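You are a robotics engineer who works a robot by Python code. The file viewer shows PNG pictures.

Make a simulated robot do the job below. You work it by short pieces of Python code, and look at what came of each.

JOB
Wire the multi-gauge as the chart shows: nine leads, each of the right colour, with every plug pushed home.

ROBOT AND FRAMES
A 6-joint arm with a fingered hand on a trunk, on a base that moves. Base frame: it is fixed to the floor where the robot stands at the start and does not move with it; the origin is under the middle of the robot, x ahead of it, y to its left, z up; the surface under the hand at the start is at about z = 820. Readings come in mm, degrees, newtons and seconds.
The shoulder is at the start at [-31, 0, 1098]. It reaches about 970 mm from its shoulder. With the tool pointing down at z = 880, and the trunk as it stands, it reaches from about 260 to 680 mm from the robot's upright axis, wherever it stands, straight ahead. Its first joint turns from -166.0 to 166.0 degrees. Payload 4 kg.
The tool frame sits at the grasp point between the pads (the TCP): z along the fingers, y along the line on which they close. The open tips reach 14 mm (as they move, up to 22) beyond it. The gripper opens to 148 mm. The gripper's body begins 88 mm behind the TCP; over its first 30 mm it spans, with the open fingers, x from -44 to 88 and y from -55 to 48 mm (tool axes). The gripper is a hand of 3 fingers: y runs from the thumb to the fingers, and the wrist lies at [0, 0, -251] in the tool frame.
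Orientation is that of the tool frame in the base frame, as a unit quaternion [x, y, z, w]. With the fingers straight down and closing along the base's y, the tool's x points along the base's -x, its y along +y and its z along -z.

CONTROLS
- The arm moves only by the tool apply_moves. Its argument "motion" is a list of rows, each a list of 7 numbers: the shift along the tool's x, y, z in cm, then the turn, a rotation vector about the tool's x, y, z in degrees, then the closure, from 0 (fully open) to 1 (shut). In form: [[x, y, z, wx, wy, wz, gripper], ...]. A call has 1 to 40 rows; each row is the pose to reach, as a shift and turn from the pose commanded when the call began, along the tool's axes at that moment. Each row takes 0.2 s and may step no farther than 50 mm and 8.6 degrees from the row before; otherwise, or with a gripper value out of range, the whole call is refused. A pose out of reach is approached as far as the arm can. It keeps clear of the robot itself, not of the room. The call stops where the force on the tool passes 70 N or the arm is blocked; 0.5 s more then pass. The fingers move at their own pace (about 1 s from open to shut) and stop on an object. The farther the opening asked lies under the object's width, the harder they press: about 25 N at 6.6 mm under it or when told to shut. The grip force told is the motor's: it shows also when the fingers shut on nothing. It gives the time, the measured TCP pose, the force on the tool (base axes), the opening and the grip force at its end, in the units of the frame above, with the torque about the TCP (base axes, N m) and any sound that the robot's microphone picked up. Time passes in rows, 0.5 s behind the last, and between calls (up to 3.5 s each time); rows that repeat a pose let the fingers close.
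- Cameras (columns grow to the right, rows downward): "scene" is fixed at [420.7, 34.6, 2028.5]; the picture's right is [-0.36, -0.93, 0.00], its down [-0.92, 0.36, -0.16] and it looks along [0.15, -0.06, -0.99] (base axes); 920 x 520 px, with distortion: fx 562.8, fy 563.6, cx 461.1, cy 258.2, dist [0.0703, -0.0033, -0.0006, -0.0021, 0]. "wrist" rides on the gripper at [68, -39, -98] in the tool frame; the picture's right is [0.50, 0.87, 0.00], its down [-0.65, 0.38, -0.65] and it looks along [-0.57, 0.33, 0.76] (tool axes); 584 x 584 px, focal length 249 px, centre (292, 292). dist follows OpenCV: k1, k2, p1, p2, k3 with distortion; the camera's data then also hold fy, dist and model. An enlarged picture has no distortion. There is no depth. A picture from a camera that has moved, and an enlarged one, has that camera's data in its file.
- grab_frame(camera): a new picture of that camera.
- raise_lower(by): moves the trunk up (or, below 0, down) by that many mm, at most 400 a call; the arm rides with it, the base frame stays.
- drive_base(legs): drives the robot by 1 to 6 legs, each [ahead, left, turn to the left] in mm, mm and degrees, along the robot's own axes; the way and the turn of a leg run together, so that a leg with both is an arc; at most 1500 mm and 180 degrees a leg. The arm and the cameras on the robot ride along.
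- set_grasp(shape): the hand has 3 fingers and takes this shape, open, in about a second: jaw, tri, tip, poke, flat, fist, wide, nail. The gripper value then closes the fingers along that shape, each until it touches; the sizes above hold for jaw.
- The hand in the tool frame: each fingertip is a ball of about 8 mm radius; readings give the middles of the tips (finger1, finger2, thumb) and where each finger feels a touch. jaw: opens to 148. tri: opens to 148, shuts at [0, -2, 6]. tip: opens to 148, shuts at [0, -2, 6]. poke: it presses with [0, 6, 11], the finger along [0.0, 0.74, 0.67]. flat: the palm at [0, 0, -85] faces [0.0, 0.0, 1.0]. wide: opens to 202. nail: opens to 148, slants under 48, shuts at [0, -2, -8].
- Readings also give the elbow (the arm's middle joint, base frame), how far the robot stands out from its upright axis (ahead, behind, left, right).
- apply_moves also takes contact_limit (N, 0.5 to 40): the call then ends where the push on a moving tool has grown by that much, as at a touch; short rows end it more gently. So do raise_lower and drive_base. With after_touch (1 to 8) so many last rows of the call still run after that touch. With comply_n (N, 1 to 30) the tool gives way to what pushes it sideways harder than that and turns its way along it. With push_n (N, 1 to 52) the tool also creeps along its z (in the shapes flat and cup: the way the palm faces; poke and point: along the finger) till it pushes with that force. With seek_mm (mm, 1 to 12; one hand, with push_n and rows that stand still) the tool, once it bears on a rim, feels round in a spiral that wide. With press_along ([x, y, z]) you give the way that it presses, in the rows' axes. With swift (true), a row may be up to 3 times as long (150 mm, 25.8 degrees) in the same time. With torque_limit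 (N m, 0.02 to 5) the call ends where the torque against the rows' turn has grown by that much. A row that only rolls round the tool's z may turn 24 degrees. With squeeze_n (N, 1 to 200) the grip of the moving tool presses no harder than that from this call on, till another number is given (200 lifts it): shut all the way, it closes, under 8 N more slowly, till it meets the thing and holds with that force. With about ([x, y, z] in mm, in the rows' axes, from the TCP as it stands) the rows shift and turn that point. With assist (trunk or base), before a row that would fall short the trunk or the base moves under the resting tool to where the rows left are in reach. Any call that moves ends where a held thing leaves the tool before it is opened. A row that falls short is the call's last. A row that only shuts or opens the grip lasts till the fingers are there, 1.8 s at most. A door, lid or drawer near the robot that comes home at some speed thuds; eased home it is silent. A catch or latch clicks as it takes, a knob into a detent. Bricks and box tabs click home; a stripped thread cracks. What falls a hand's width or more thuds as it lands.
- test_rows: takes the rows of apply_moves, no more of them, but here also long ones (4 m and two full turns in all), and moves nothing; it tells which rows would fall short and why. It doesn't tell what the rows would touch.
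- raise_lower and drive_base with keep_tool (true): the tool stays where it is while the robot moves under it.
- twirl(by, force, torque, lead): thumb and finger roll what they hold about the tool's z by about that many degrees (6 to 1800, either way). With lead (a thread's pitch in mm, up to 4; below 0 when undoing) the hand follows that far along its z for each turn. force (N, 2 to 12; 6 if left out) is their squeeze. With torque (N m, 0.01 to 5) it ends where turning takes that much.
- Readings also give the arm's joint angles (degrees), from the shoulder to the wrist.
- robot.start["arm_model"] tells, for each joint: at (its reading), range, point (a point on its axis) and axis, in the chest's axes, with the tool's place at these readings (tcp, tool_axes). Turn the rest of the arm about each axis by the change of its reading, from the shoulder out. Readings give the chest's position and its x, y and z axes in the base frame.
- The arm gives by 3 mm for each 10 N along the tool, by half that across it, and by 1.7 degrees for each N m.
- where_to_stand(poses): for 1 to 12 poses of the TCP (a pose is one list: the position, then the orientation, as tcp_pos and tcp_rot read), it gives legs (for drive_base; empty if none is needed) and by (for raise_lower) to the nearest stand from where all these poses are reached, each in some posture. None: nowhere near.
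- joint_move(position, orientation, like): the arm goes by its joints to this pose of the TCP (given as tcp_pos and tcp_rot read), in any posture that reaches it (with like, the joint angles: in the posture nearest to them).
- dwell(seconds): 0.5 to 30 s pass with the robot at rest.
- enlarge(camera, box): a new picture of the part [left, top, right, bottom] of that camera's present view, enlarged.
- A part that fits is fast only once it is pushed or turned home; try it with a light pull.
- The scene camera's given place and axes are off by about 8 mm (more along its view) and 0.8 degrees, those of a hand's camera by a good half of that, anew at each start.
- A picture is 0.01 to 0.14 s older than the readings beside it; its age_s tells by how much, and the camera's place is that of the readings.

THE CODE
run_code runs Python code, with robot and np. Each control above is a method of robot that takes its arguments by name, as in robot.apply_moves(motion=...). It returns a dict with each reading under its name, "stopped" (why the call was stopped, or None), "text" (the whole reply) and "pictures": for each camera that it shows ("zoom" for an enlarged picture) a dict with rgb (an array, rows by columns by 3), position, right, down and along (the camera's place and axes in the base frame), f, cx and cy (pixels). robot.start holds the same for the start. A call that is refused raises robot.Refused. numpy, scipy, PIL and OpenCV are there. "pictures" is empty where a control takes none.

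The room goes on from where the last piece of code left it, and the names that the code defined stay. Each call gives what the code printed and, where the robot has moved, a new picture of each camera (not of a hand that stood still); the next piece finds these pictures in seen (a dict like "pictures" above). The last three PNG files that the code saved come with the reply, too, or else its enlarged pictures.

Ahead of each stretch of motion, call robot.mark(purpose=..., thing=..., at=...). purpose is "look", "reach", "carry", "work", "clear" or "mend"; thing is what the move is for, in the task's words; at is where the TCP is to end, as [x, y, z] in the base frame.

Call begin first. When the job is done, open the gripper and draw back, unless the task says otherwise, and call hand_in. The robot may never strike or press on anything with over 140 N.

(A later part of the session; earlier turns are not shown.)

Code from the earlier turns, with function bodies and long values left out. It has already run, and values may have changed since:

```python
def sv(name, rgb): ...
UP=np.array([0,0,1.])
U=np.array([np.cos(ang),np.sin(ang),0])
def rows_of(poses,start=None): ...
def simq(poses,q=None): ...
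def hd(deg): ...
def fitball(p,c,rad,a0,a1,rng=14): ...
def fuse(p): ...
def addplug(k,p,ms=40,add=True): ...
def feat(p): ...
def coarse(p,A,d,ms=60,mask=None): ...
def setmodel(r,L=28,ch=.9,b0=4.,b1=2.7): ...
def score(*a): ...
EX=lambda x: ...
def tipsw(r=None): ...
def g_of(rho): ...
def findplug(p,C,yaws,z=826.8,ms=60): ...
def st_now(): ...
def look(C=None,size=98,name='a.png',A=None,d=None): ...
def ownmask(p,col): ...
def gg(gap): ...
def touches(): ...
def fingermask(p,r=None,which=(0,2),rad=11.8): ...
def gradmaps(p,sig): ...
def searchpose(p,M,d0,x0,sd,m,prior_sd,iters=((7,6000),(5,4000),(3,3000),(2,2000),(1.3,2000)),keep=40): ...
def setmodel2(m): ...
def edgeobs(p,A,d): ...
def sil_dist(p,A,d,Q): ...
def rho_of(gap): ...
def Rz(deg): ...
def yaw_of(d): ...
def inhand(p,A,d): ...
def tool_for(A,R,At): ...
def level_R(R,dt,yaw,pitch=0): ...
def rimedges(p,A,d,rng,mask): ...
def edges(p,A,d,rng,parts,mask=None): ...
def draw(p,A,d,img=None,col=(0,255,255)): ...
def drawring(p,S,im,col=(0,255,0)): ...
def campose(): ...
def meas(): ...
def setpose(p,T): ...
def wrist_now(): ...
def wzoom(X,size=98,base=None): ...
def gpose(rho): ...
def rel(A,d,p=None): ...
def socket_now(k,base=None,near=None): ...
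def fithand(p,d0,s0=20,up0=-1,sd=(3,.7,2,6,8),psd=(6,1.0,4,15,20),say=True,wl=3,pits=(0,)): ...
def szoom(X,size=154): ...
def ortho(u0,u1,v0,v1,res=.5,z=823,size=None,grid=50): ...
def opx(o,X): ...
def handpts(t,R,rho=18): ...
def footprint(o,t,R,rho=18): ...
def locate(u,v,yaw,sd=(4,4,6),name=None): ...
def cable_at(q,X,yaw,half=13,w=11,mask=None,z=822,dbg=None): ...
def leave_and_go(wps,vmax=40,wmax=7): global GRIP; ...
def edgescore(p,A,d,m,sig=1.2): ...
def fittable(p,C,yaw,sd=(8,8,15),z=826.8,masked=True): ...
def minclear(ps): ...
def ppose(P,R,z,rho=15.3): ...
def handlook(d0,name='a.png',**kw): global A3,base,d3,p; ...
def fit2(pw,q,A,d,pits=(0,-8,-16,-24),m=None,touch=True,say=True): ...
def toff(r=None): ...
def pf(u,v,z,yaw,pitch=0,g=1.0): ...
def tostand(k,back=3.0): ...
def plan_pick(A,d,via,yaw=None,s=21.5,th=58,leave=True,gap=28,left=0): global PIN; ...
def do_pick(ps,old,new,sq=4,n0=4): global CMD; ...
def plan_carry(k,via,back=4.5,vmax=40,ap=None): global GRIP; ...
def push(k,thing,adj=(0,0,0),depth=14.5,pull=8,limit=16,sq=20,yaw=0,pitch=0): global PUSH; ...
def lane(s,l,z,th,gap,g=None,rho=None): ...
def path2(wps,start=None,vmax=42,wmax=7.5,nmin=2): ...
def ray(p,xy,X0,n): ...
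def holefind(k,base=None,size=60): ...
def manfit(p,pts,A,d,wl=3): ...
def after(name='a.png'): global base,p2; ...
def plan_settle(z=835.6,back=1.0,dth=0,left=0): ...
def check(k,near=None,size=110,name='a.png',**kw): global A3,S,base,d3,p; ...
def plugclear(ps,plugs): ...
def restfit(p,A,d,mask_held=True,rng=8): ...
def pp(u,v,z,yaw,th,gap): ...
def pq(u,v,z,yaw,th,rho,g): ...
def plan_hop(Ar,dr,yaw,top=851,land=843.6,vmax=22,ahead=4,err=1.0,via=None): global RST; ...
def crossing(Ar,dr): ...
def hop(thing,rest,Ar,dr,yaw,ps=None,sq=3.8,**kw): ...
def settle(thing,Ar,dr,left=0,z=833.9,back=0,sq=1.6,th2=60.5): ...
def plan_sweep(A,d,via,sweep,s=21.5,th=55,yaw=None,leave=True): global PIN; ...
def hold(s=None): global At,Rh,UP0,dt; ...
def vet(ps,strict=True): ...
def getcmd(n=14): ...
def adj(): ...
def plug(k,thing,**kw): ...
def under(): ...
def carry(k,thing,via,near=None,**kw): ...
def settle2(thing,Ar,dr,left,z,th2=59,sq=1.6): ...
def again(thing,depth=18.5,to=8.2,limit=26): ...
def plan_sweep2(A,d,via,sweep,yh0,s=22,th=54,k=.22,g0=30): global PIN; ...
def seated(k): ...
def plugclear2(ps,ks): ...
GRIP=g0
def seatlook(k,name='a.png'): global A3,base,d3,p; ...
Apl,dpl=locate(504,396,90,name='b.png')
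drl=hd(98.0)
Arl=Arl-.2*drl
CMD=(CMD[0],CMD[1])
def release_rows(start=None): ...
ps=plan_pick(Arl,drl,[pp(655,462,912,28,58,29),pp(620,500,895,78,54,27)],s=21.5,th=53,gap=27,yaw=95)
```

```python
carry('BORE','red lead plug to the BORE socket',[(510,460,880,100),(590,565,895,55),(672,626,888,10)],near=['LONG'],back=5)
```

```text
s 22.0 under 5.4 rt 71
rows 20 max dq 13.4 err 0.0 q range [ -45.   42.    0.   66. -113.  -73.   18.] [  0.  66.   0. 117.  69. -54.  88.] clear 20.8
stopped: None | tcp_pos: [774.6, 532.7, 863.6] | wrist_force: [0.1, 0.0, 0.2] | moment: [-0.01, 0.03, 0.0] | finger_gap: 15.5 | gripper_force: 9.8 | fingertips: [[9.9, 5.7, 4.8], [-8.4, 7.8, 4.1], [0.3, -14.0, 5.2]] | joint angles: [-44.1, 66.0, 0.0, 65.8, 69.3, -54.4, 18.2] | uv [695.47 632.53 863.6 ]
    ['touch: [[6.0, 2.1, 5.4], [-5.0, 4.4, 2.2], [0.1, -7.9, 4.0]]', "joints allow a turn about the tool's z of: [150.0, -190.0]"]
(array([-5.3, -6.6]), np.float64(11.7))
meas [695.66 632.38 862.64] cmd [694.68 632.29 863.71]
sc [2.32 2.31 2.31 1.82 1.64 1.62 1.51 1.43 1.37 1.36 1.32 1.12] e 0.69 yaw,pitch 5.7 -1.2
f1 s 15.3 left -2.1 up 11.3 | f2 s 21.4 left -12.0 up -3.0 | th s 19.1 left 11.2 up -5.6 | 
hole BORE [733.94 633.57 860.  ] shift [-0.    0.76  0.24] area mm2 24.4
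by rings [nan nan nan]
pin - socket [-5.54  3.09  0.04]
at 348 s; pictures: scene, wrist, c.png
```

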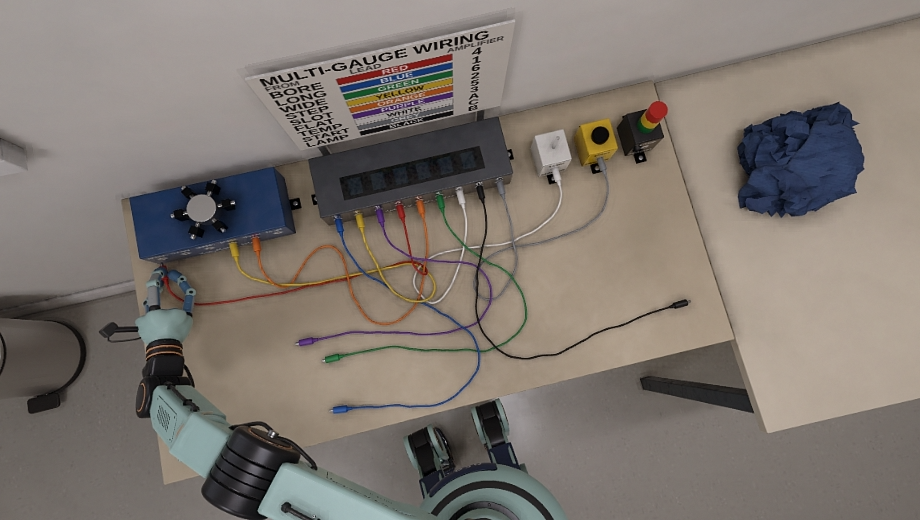

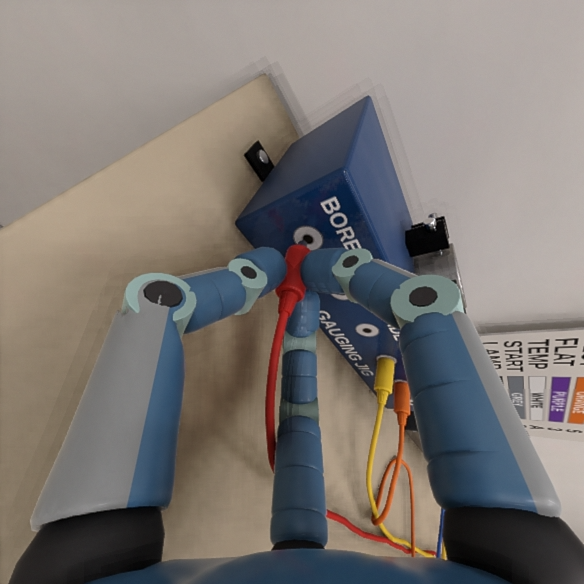

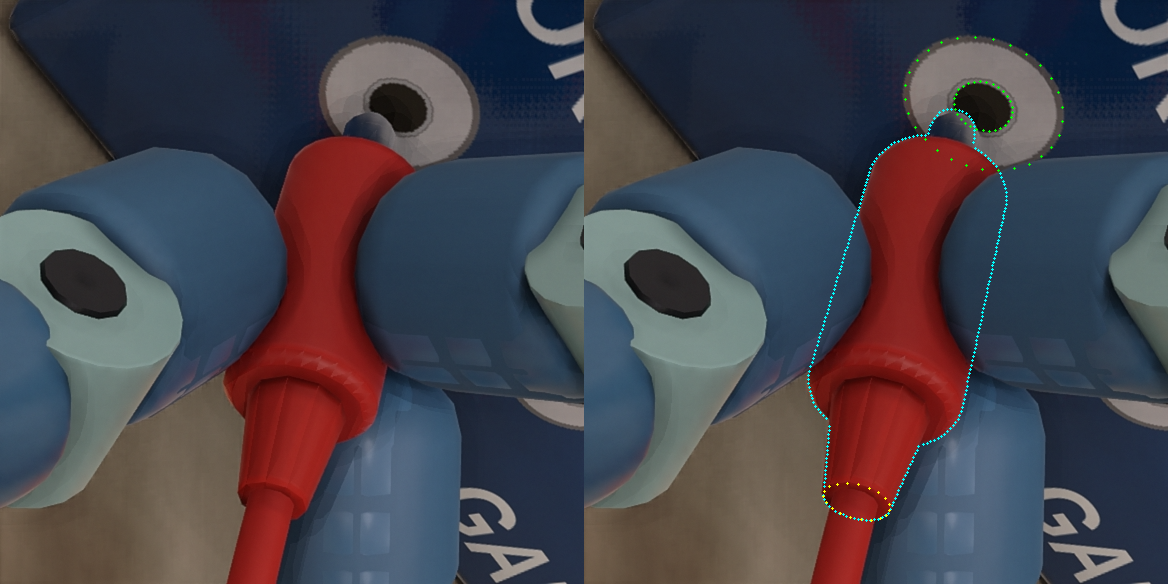

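```python
r=plug('BORE','red lead plug into the BORE socket',depth=17.5,pull=9.6,limit=25)
o=ortho(500,740,0,300,res=.3);sv('b.png',o['im'])
```

```text
stopped: None | tcp_pos: [789.6, 529.8, 863.3] | wrist_force: [2.7, 0.6, 2.4] | moment: [0.02, -0.08, 0.05] | finger_gap: 14.4 | gripper_force: 19.4 | fingertips: [[9.2, 5.2, 4.1], [-8.4, 7.8, 4.1], [0.2, -12.9, 4.4]] | joint angles: [-44.0, 70.3, 0.0, 57.0, 74.2, -57.0, 13.4] | uv [710.72 631.69 863.3 ]
    ['mean force: [2.63, 1.01, 2.12]', 'touch: [[5.8, 3.1, 6.6], [-4.7, 4.0, 3.1], [1.0, -8.9, 5.5]]', "joints allow a turn about the tool's z of: [160.0, -180.0]", 'heard: snap']
force uvz [2.59 0.96 2.4 ] (array([-4.5, -7. ]), np.float64(11.2))
pin - socket [ 9.67 -0.4   0.19] e 0.6 meas-cmd [ 3.16 -0.4  -0.22]
SNAP
at 351 s; pictures: scene, wrist, a.png, map.png, b.png
```

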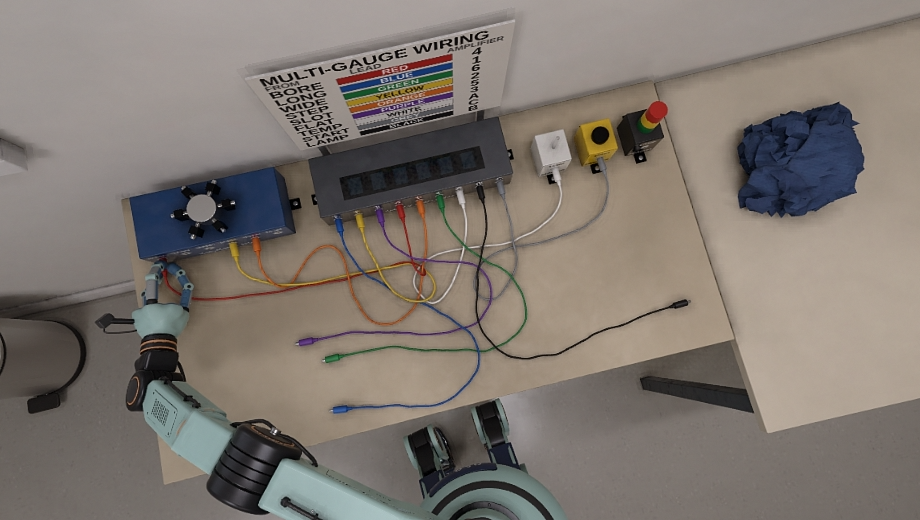

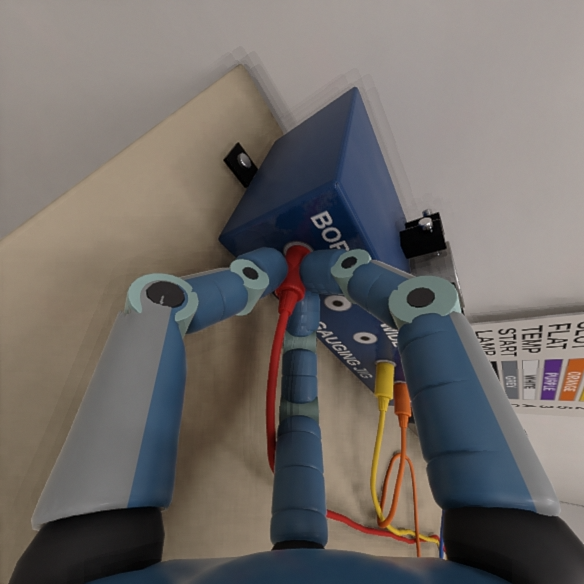

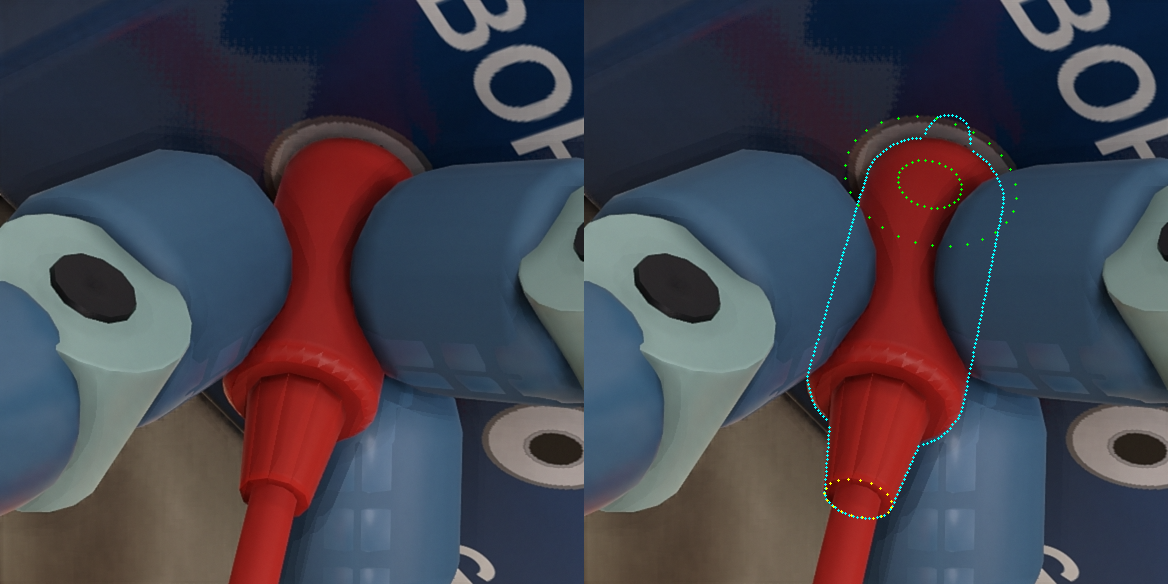

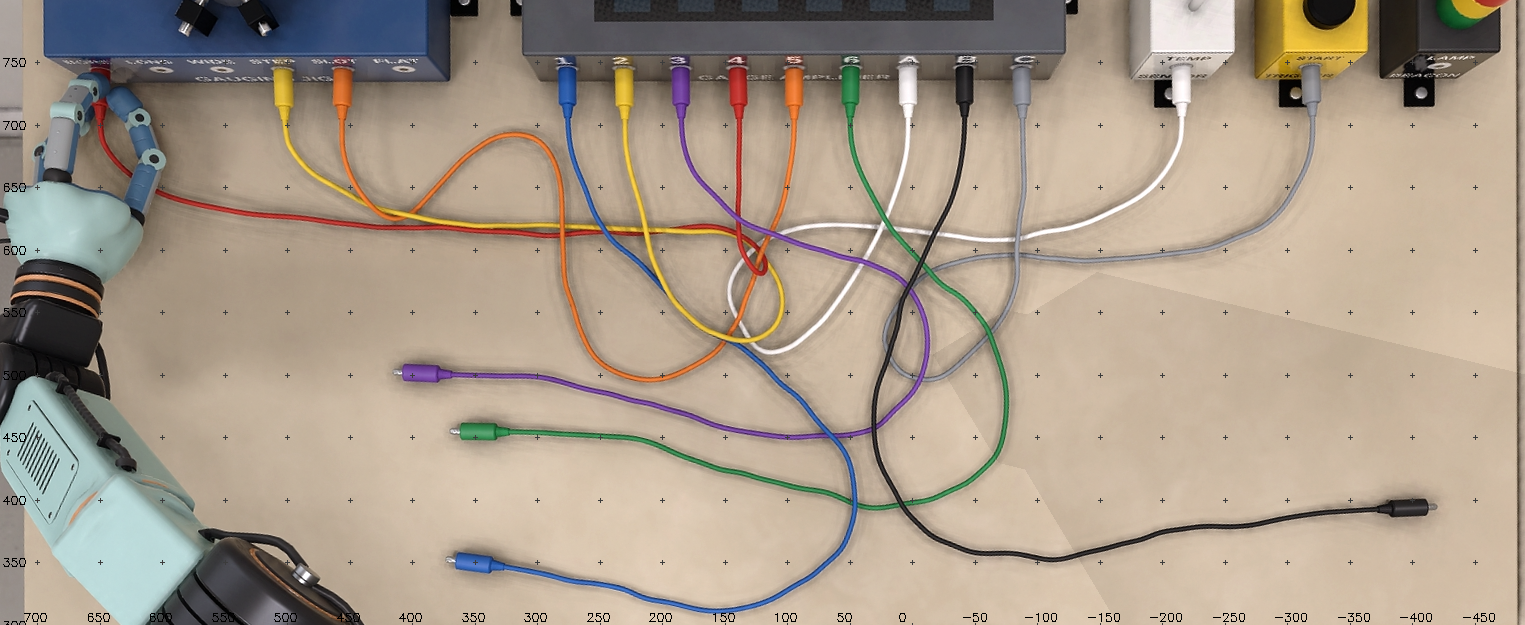

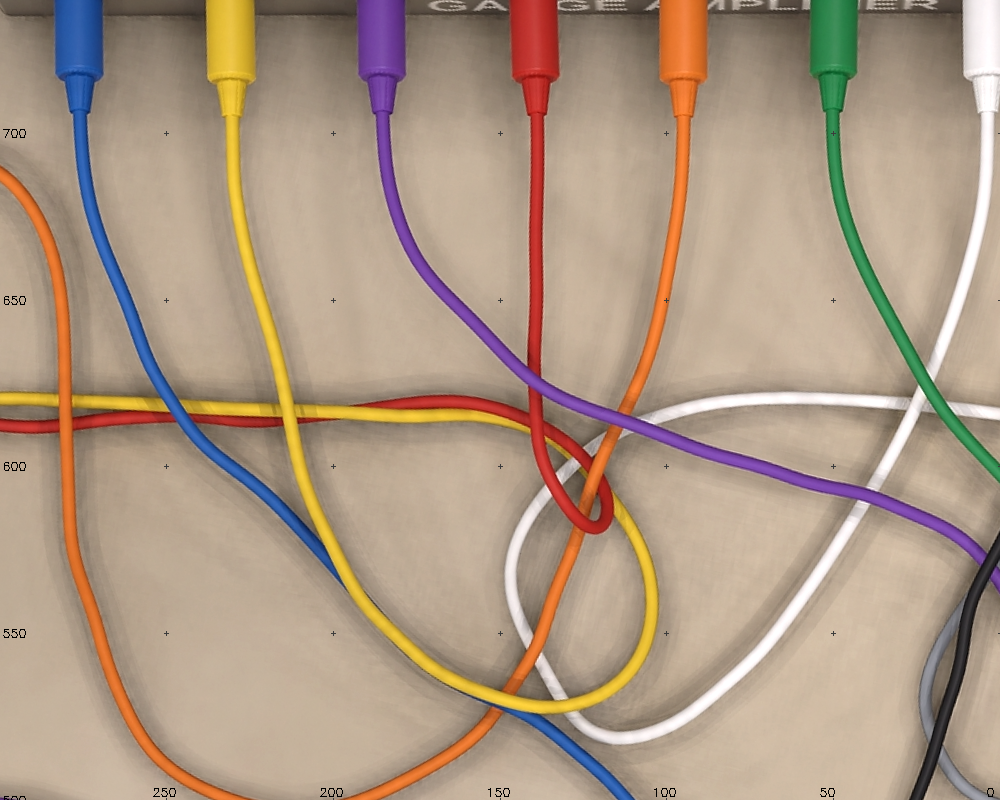

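```python
Abl,dbl=locate(350,347,82,name='a.png');Agl,dgl=locate(455,347,89,name='b.png');Apl,dpl=locate(502,393,88,name='c.png')
ps=plan_pick(Abl,dbl,[pp(620,590,925,15,60,29),pp(440,430,915,62,54,27)],s=21.5,th=54,gap=27);vet(ps,False)
print(np.round(simq(ps)[-12:],1))
print(robot.test_rows(motion=rows_of(ps,CMD))['text'][:600])
```

```text
plug front [352.37 363.56 826.8 ] yaw 82.4 sc 3.37 e 0.57
plug front [455.44 360.24 826.8 ] yaw 89.2 sc 3.39 e 0.68
plug front [502.29 406.03 826.8 ] yaw 87.3 sc 3.38 e 0.51
rows 25 max dq 15.4 err 13.33 q range [-46.  19.   0.  57. -81. -58.  13.] [  6.  70.   0. 147.  75. -36.  67.] clear 3.4
[[-20.5  20.    0.  141.1 -33.8 -43.5  66.5  13.9   0. ]
 [-14.4  19.2   0.  145.  -46.7 -47.4  67.1  12.9   0. ]
 [ -7.7  20.2   0.  147.  -59.5 -50.7  66.6  12.8   3.6]
 [ -0.8  23.    0.  147.  -72.4 -53.4  65.4  13.   10.8]
 [  5.2  27.6   0.  147.  -81.1 -55.7  60.5   8.7  13.3]
 [  6.5  33.    0.  147.  -79.5 -56.7  53.6   6.9  10.1]
 [  4.8  35.4   0.  147.  -75.3 -57.3  50.3   4.2   6.4]
 [  4.8  36.8   0.  147.  -74.  -57.6  48.5   1.8   4.8]
 [  4.8  37.2   0.  147.  -73.6 -57.8  47.9   0.6   4.3]
 [  4.9  37.5   0.  147.  -73.5 -57.8  47.5   0.4   4. ]
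 [  5.   37.7   0.  147.  -73.4 -57.9  47.2   0.3   3.7]
 [  5.   37.8   0.  147.  -73.3 -57.9  47.1   0.1   3.7]]
would fall short: row 16, 17, 18, 19, 20, 21, 22, 23, 24, 25 (row 16: joint 3 at its end (1 is at the shoulder); short by 7.0 mm and 1.0 degrees; the last pose is in reach with the trunk moved by 50.0 mm; with assist the robot looks for a place from which the rows are in reach)
fingertips at the last pose, as now bent (base frame): [[397.0, 301.0, 843.0], [404.0, 290.0, 832.0], [382.0, 295.0, 829.0]]
at 351 s; pictures: scene, wrist, a.png, b.png, c.png
```

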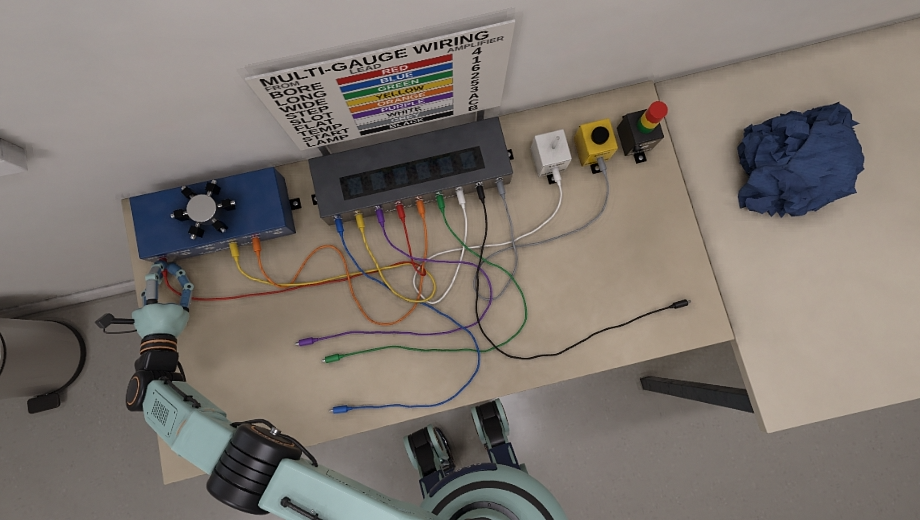

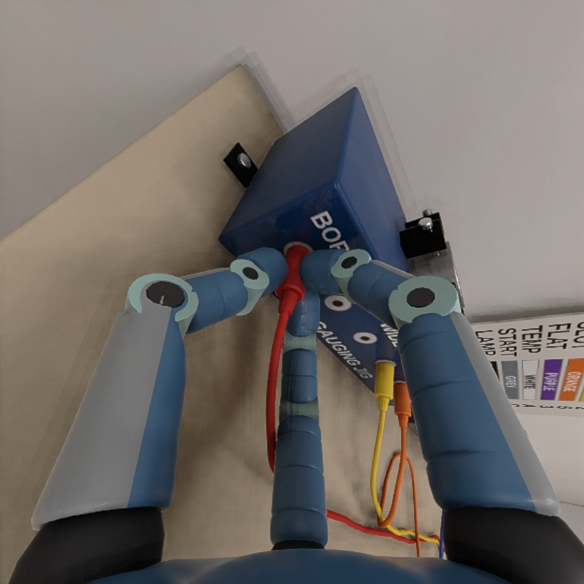

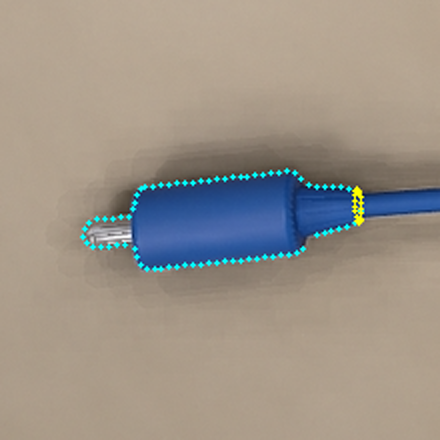

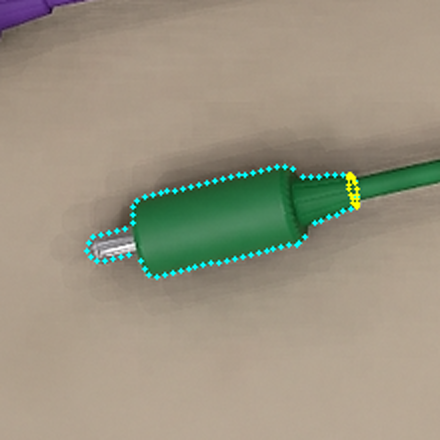

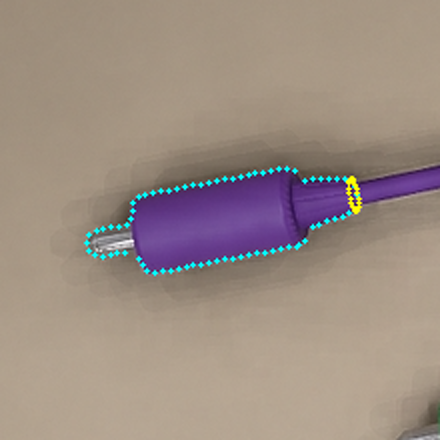

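```python
for y in (88,90,92):
    ps=plan_pick(Abl,dbl,[pp(620,590,925,15,60,29),pp(450,450,905,66,54,27),pp(368,362,868,y-3,54,27)],s=21.5,th=54,gap=27,yaw=y);vet(ps,False)
    print(np.round(simq(ps)[-12:,3],1),plugclear(ps,[(Agl,dgl),(Apl,dpl)]))
ps=plan_pick(Abl,dbl,[pp(620,590,925,15,60,29),pp(450,450,905,66,54,27),pp(368,362,868,88,54,27)],s=21.5,th=54,gap=27,yaw=91)
c0,g0=CMD,GRIP;CMD=ps[-1][:2];GRIP=ps[-1][2]
ph=plan_hop(Agl,dgl,72,top=851,land=844.3,err=1,via=[pq(405,346,851,84,54,15,GRIP)]);CMD,GRIP=c0,g0
print(np.round(simq(ps+ph)[-len(ph):,3],1),plugclear(ph,[(Agl,dgl)]),plugclear(ph,[(Apl,dpl)]))
```

```text
rows 26 max dq 15.1 err 0.0 q range [-46.  23.   0.  57. -83. -58.  13.] [  6.  70.   0. 146.  75. -35.  69.] clear 3.4
[138.  141.  143.2 144.8 146.3 146.4 145.6 145.2 145.  144.9 144.9 144.8] 50.4
rows 26 max dq 15.2 err 0.0 q range [-46.  23.   0.  57. -86. -58.  13.] [  6.  70.   0. 145.  75. -35.  69.] clear 3.4
[138.3 140.8 142.6 143.8 145.1 145.2 144.4 144.  143.9 143.8 143.7 143.7] 49.9
rows 27 max dq 14.5 err 0.0 q range [-46.  23.   0.  57. -89. -58.  13.] [  6.  70.   0. 144.  75. -35.  69.] clear 3.4
[139.4 141.1 142.1 142.8 144.  143.9 143.3 142.9 142.7 142.6 142.6 142.6] 49.8
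[143.9 143.4 141.5 139.5 138.4 138.1 138.1 138.1 137.2 137.1] 4.7 32.1
at 351 s; pictures: none, as the robot has not moved
```

```python
ps=plan_pick(Abl,dbl,[pp(620,590,925,15,60,29),pp(450,450,905,66,54,27),pp(368,362,868,87.5,54,27)],s=21.3,th=54,gap=27,yaw=90.5);vet(ps,False)
tx=robot.test_rows(motion=rows_of(ps,CMD))['text'];print(tx[:200])
if 'fall short' not in tx or 'none' in tx[:40].lower():
    r=do_pick(ps,'red lead plug','blue lead plug');handlook(hd(84),s0=21,up0=1)
```

```text
rows 26 max dq 15.2 err 0.0 q range [-46.  23.   0.  57. -87. -58.  13.] [  6.  70.   0. 145.  75. -35.  69.] clear 3.4
every row is in reach
fingertips at the last pose, as now bent (base frame): [[396.0, 301.0, 843.0], [404.0, 292.0, 832.0], [382.0, 293.0, 829.0]]
stopped: None | tcp_pos: [771.0, 533.4, 884.1] | wrist_force: [0.6, -0.1, 0.2] | moment: [0.0, -0.03, 0.01] | finger_gap: 30.0 | gripper_force: 0.0 | fingertips: [[20.5, 11.7, 5.8], [-20.3, 12.2, 5.9], [0.0, -23.2, 6.0]] | joint angles: [-45.5, 66.1, 0.0, 62.5, 74.7, -58.3, 14.4] | uv [691.81 632.74 884.1 ]
    ["joints allow a turn about the tool's z of: [150.0, -180.0]"]
stopped: None | tcp_pos: [394.1, 289.8, 836.8] | wrist_force: [0.5, -0.2, 0.8] | moment: [0.03, -0.05, 0.04] | finger_gap: 18.0 | gripper_force: 3.2 | fingertips: [[10.7, 5.9, 4.0], [-11.5, 9.1, 4.7], [-0.6, -14.8, 4.8]] | joint angles: [5.3, 36.9, 0.0, 143.1, -83.6, -55.4, 51.9] | uv [351.3  340.42 836.8 ]
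    ['touch: [-, [-9.7, 3.7, 5.8], [-4.0, -12.2, 8.2]]', "joints allow a turn about the tool's z of: [120.0, -220.0]"]
(array([3.3, 8.9]), np.float64(13.1))
meas [350.88 341.21 836.86] cmd [349.89 342.   836.49]
fit sc [2.15] e 0.65 pin [352.4  372.25 827.09] yaw,pitch [86.35 -0.24] s,left,up [22.16  0.1   1.31]
f1 s 10.9 left 0.3 up 17.2 | f2 s 19.7 left -13.7 up 2.0 | th s 23.0 left 12.3 up 0.9 |
at 357 s; pictures: scene, wrist, a.png
```

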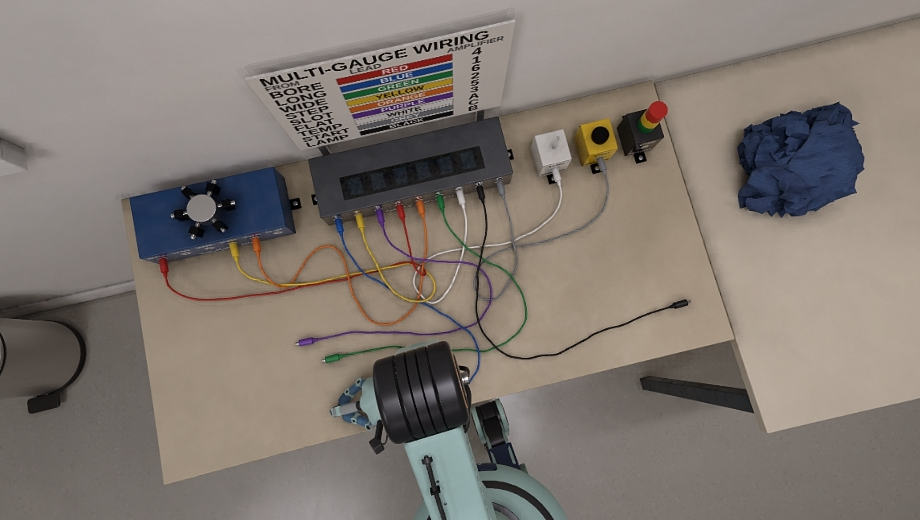

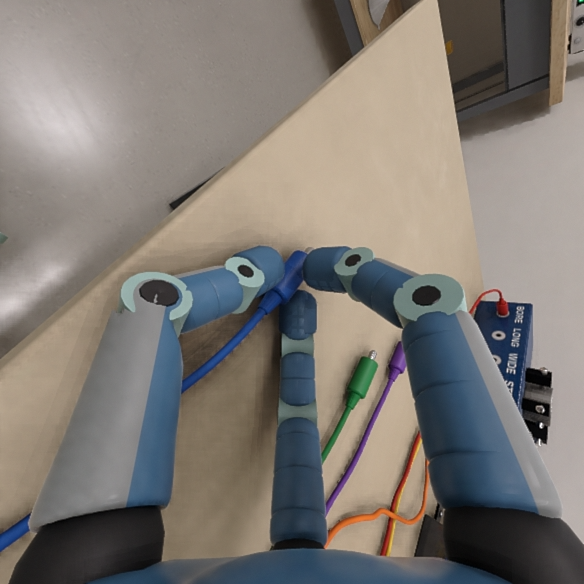

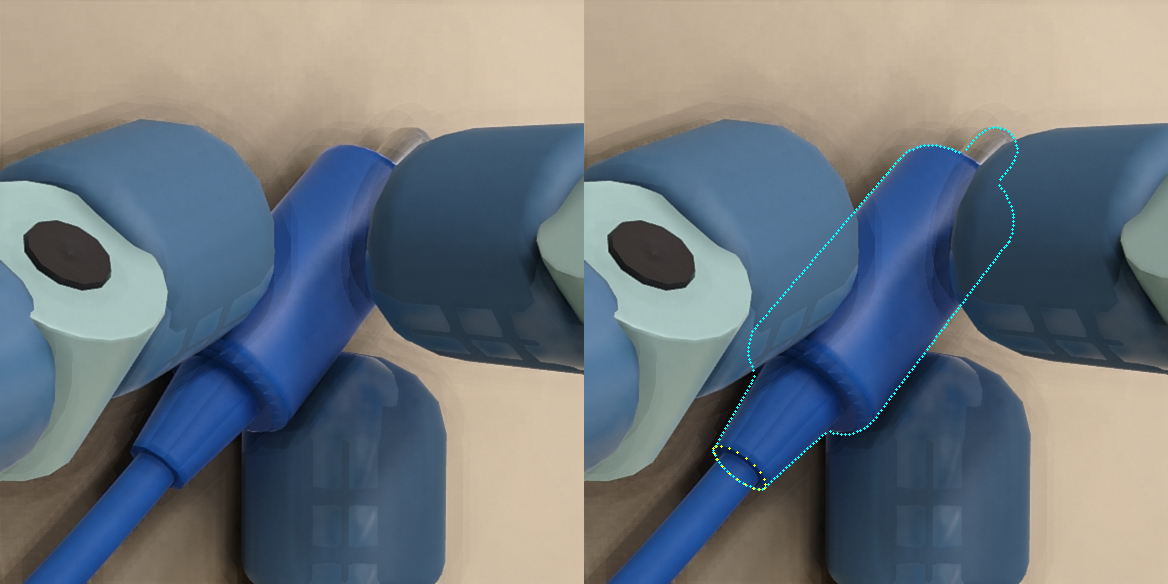

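```python
ph=plan_hop(Agl+3*dgl,dgl,70,top=851,land=844.5,ahead=1.5,err=0,via=[pq(405,346,851,83,54,15,GRIP)])
vet(ph,False);print(np.round(simq(ph)[:,3],1))
_vet=vet
def vet(ps,strict=True):
    Q=simq(ps);print('rows',len(ps),'max dq',np.round(Q[:,7].max(),1),'err',np.round(Q[:,8].max(),2),'q range',np.round(Q[:,:7].min(0)),np.round(Q[:,:7].max(0)),'clear',minclear(ps))
    if strict and (Q[:,8].max()>.3 or Q[:,3].max()>145.5 or len(ps)>40): raise RuntimeError('path not good')
e,s=hop('blue lead plug','green plug',Agl,dgl,70,ps=ph,sq=3.6)
```

```text
rows 10 max dq 5.2 err 0.0 q range [  2.  32.   0. 138. -83. -55.  53.] [  5.  35.   0. 144. -66. -55.  62.] clear 245.6
[144.2 143.7 141.8 139.9 139.1 139.1 139.3 139.5 138.6 138.5]
rows 10 max dq 5.2 err 0.0 q range [  2.  32.   0. 138. -83. -55.  53.] [  5.  35.   0. 144. -66. -55.  62.] clear 245.6
stopped: None | tcp_pos: [499.4, 285.0, 853.6] | wrist_force: [0.3, 0.2, 0.7] | moment: [-0.01, -0.02, 0.02] | finger_gap: 18.0 | gripper_force: 3.2 | fingertips: [[10.7, 5.9, 4.0], [-12.3, 8.1, 5.0], [-0.6, -14.8, 4.8]] | joint angles: [2.2, 34.0, 0.0, 138.1, -65.6, -54.8, 61.8] | uv [456.28 349.9  853.6 ]
    ['touch: [-, [-9.8, 2.1, 5.1], [-4.1, -10.3, 5.1]]', "joints allow a turn about the tool's z of: [110.0, -230.0]"]
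(array([1.1, 2.5]), np.float64(12.9))
meas [456.75 350.36 852.59] cmd [455.97 350.12 854.09]
fit sc [2.19 2.21] e 0.53 pin [469.5  378.84 842.26] yaw,pitch [65.23  1.42] s,left,up [22.53  0.01  0.39]
f1 s 10.6 left 0.5 up 18.4 | f2 s 20.1 left -13.1 up 2.3 | th s 23.2 left 12.4 up 2.4 | 
s 21.7 crossing behind pinch 3.9 at rest s 13.7 angle 24.0 shift left -0.1
at 360 s; pictures: scene, wrist, b.png
```

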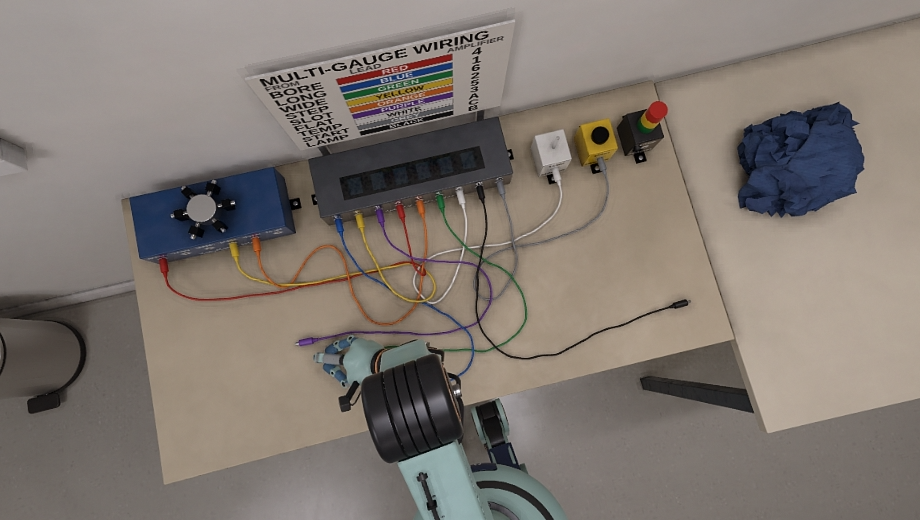

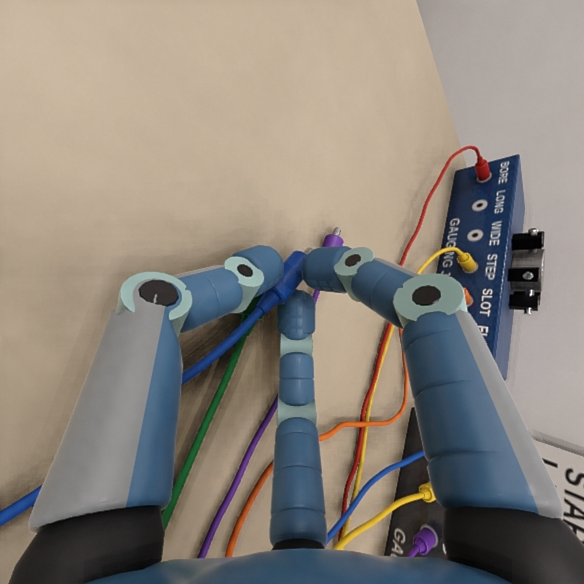

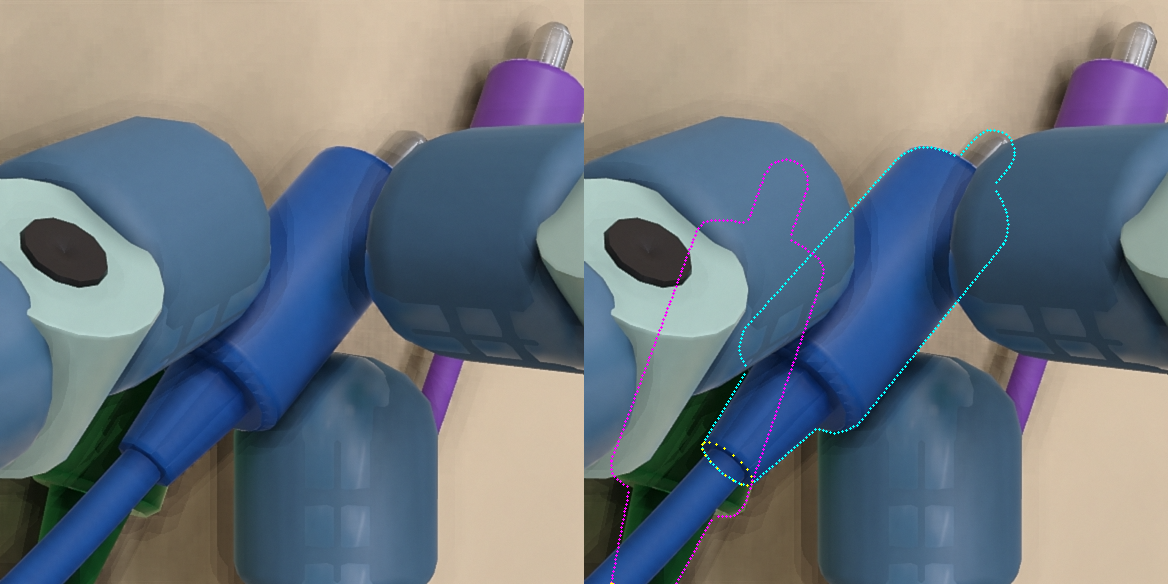

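```python
settle('blue lead plug',Agl,dgl,left=1.0,z=835.0,th2=59);print(under())
```

```text
stopped: None | tcp_pos: [499.6, 285.4, 844.9] | wrist_force: [0.1, -0.4, 0.3] | moment: [0.0, 0.0, -0.02] | finger_gap: 16.0 | gripper_force: 1.3 | fingertips: [[12.5, 7.4, 5.1], [-12.8, 6.5, 5.5], [0.8, -15.1, 5.9]] | joint angles: [4.0, 39.0, 0.0, 137.6, -64.7, -61.9, 56.9] | uv [456.43 350.32 844.9 ]
    ['touch: [[6.2, 5.6, 9.0], [-10.2, 2.4, 4.4], [-1.7, -9.4, 3.9]]', "joints allow a turn about the tool's z of: [110.0, -230.0]"]
(array([-2.6, -3. ]), np.float64(12.8))
meas [456.87 350.2  844.03] cmd [454.74 349.67 844.51]
fit sc [2.33 2.34 2.35] e 0.73 pin [470.76 380.02 839.16] yaw,pitch [64.95 -0.99] s,left,up [22.42 -0.44  7.74]
f1 s 11.5 left 0.5 up 14.3 | f2 s 21.3 left -11.6 up -5.6 | th s 22.7 left 13.8 up -4.1 | 
4.874576973574959
at 361 s; pictures: scene, wrist, a.png
```

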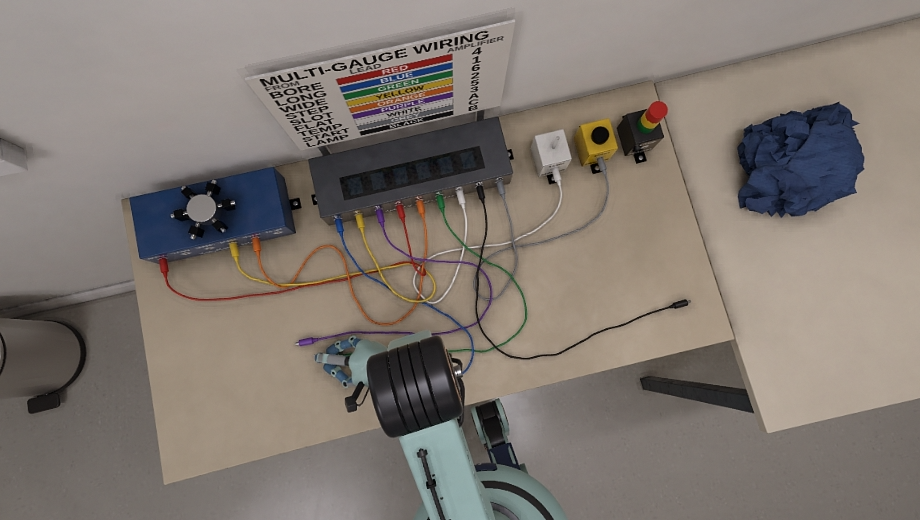

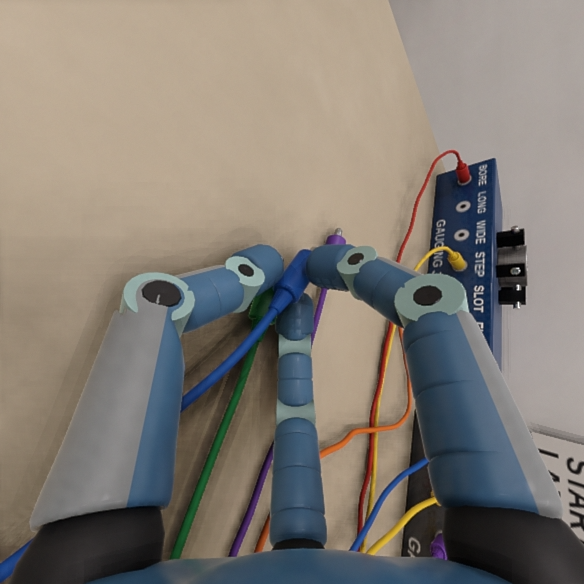

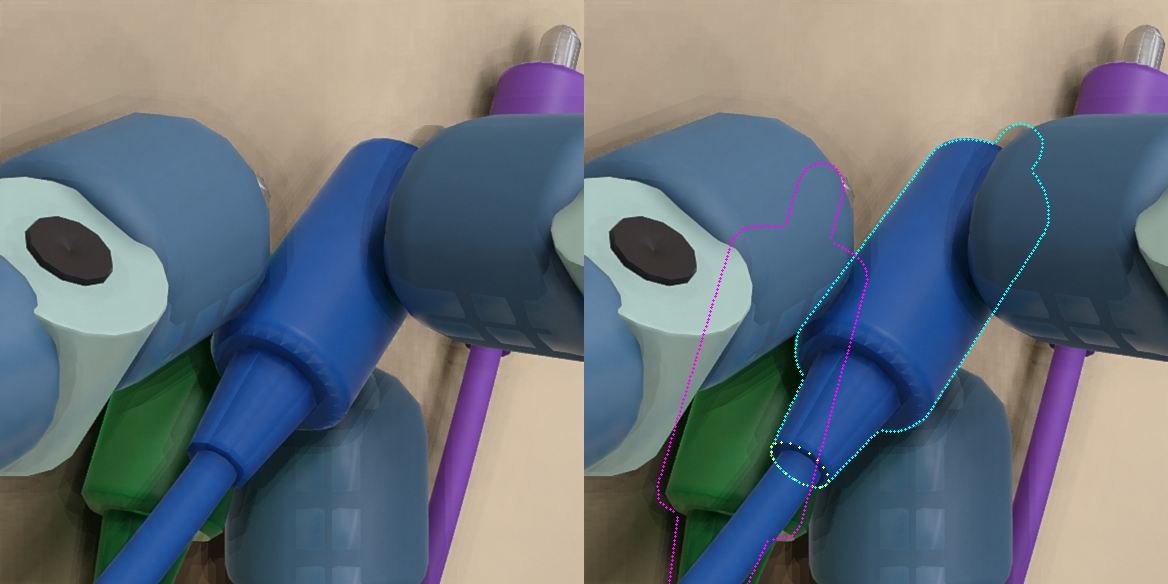

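```python
carry('LONG','blue lead plug to the LONG socket',[(492,405,915,64),(570,490,965,45),(670,575,930,10),(697,586,892,0)],near=['WIDE'],back=5)
```

```text
s 21.8 under 4.9 rt 70
rows 17 max dq 14.5 err 0.0 q range [-43.  26.   0.  78. -66. -71.  26.] [  4.  60.   0. 140.  65. -52.  65.] clear 20.2
stopped: None | tcp_pos: [767.7, 488.4, 864.5] | wrist_force: [-0.3, 0.0, 0.0] | moment: [0.02, -0.01, 0.0] | finger_gap: 15.1 | gripper_force: 9.8 | fingertips: [[9.7, 4.9, 3.9], [-10.7, 7.4, 5.1], [-0.3, -13.4, 4.5]] | joint angles: [-41.5, 61.0, 0.0, 76.6, 63.9, -54.7, 25.4] | uv [694.62 587.71 864.5 ]
    ['touch: [[4.7, 2.7, 6.3], [-6.3, 3.9, 4.2], [0.5, -8.1, 4.2]]', "joints allow a turn about the tool's z of: [140.0, -190.0]"]
(array([-6. , -8.1]), np.float64(11.6))
meas [695.31 587.64 863.82] cmd [695.09 585.13 864.25]
sc [2.11 2.1  2.1  1.83 1.59 1.35 1.34 1.29 1.24 1.23 1.16 1.1 ] e 0.73 yaw,pitch -1.7 0.4
f1 s 15.9 left 0.7 up 11.7 | f2 s 20.0 left -11.2 up -4.6 | th s 21.7 left 12.0 up -4.8 | 
hole LONG [734.08 586.38 859.62] shift [ 0.    0.69 -0.13] area mm2 26.0
by rings [nan nan nan]
pin - socket [-5.77  0.07  1.61]
at 365 s; pictures: scene, wrist, c.png
```

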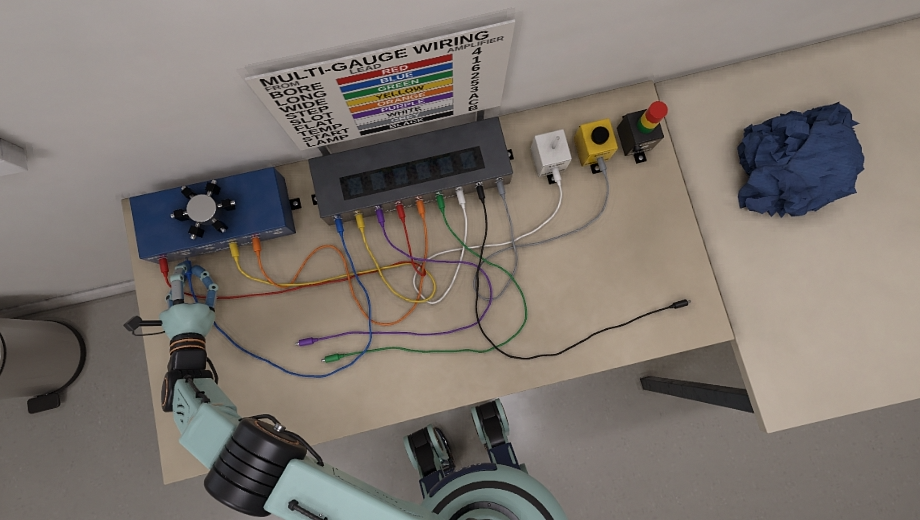

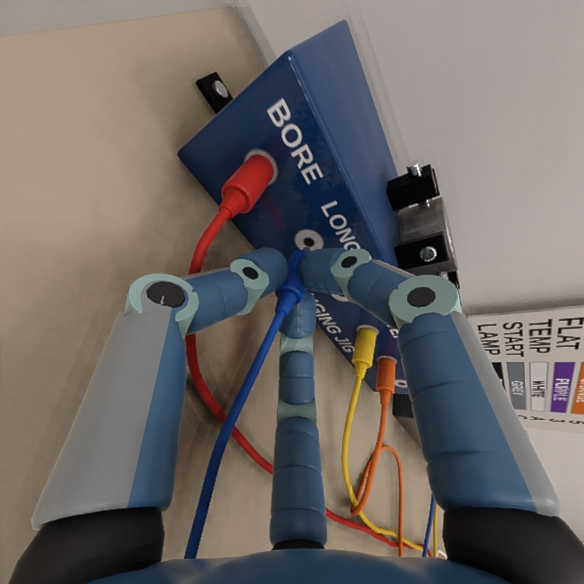

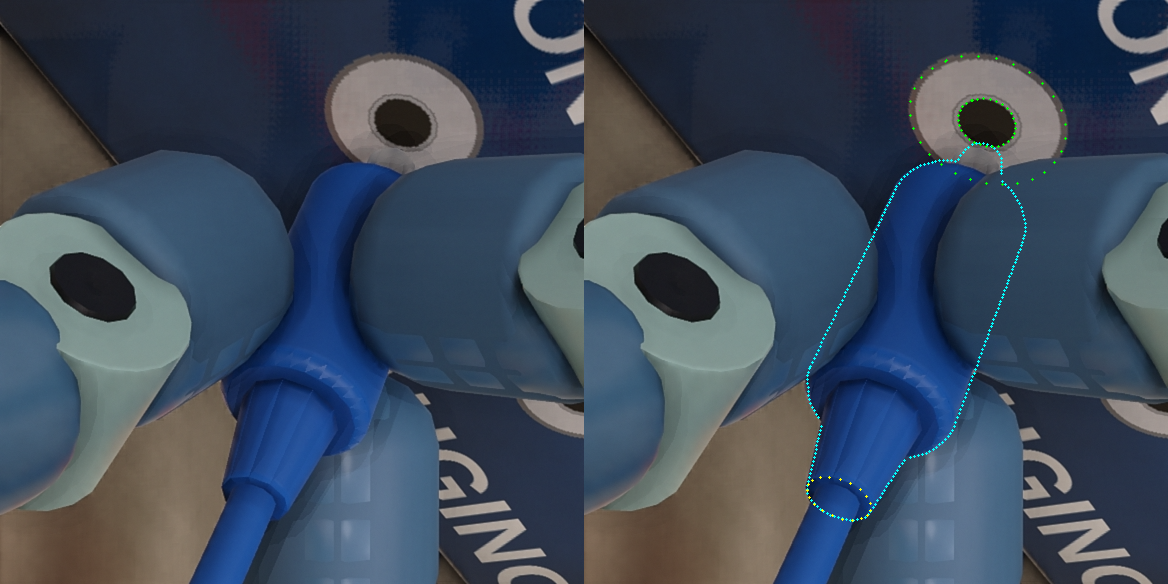

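```python
r=plug('LONG','blue lead plug into the LONG socket',depth=17.5,pull=9.8,limit=25,yaw=.5)
o=ortho(380,620,180,520,res=.3);sv('b.png',o['im'])
```

```text
stopped: None | tcp_pos: [783.1, 484.5, 862.7] | wrist_force: [5.9, 1.2, 1.9] | moment: [0.04, -0.06, 0.02] | finger_gap: 13.4 | gripper_force: 20.2 | fingertips: [[8.2, 4.6, 4.0], [-10.2, 7.0, 4.9], [-0.2, -12.3, 4.7]] | joint angles: [-39.7, 61.0, 0.0, 76.0, 60.7, -51.9, 26.1] | uv [710.41 585.92 862.7 ]
    ['mean force: [4.75, 1.04, 1.49]', 'touch: [[5.0, 3.0, 7.0], [-6.2, 4.2, 4.2], [-0.1, -7.7, 4.3]]', "joints allow a turn about the tool's z of: [140.0, -190.0]", 'heard: snap']
force uvz [5.68 1.99 1.9 ] (array([-6.8, -6.7]), np.float64(10.9))
pin - socket [10.34  0.23 -0.8 ] e 0.57 meas-cmd [ 2.38  0.67 -0.56]
SNAP
at 368 s; pictures: scene, wrist, a.png, map.png, b.png
```

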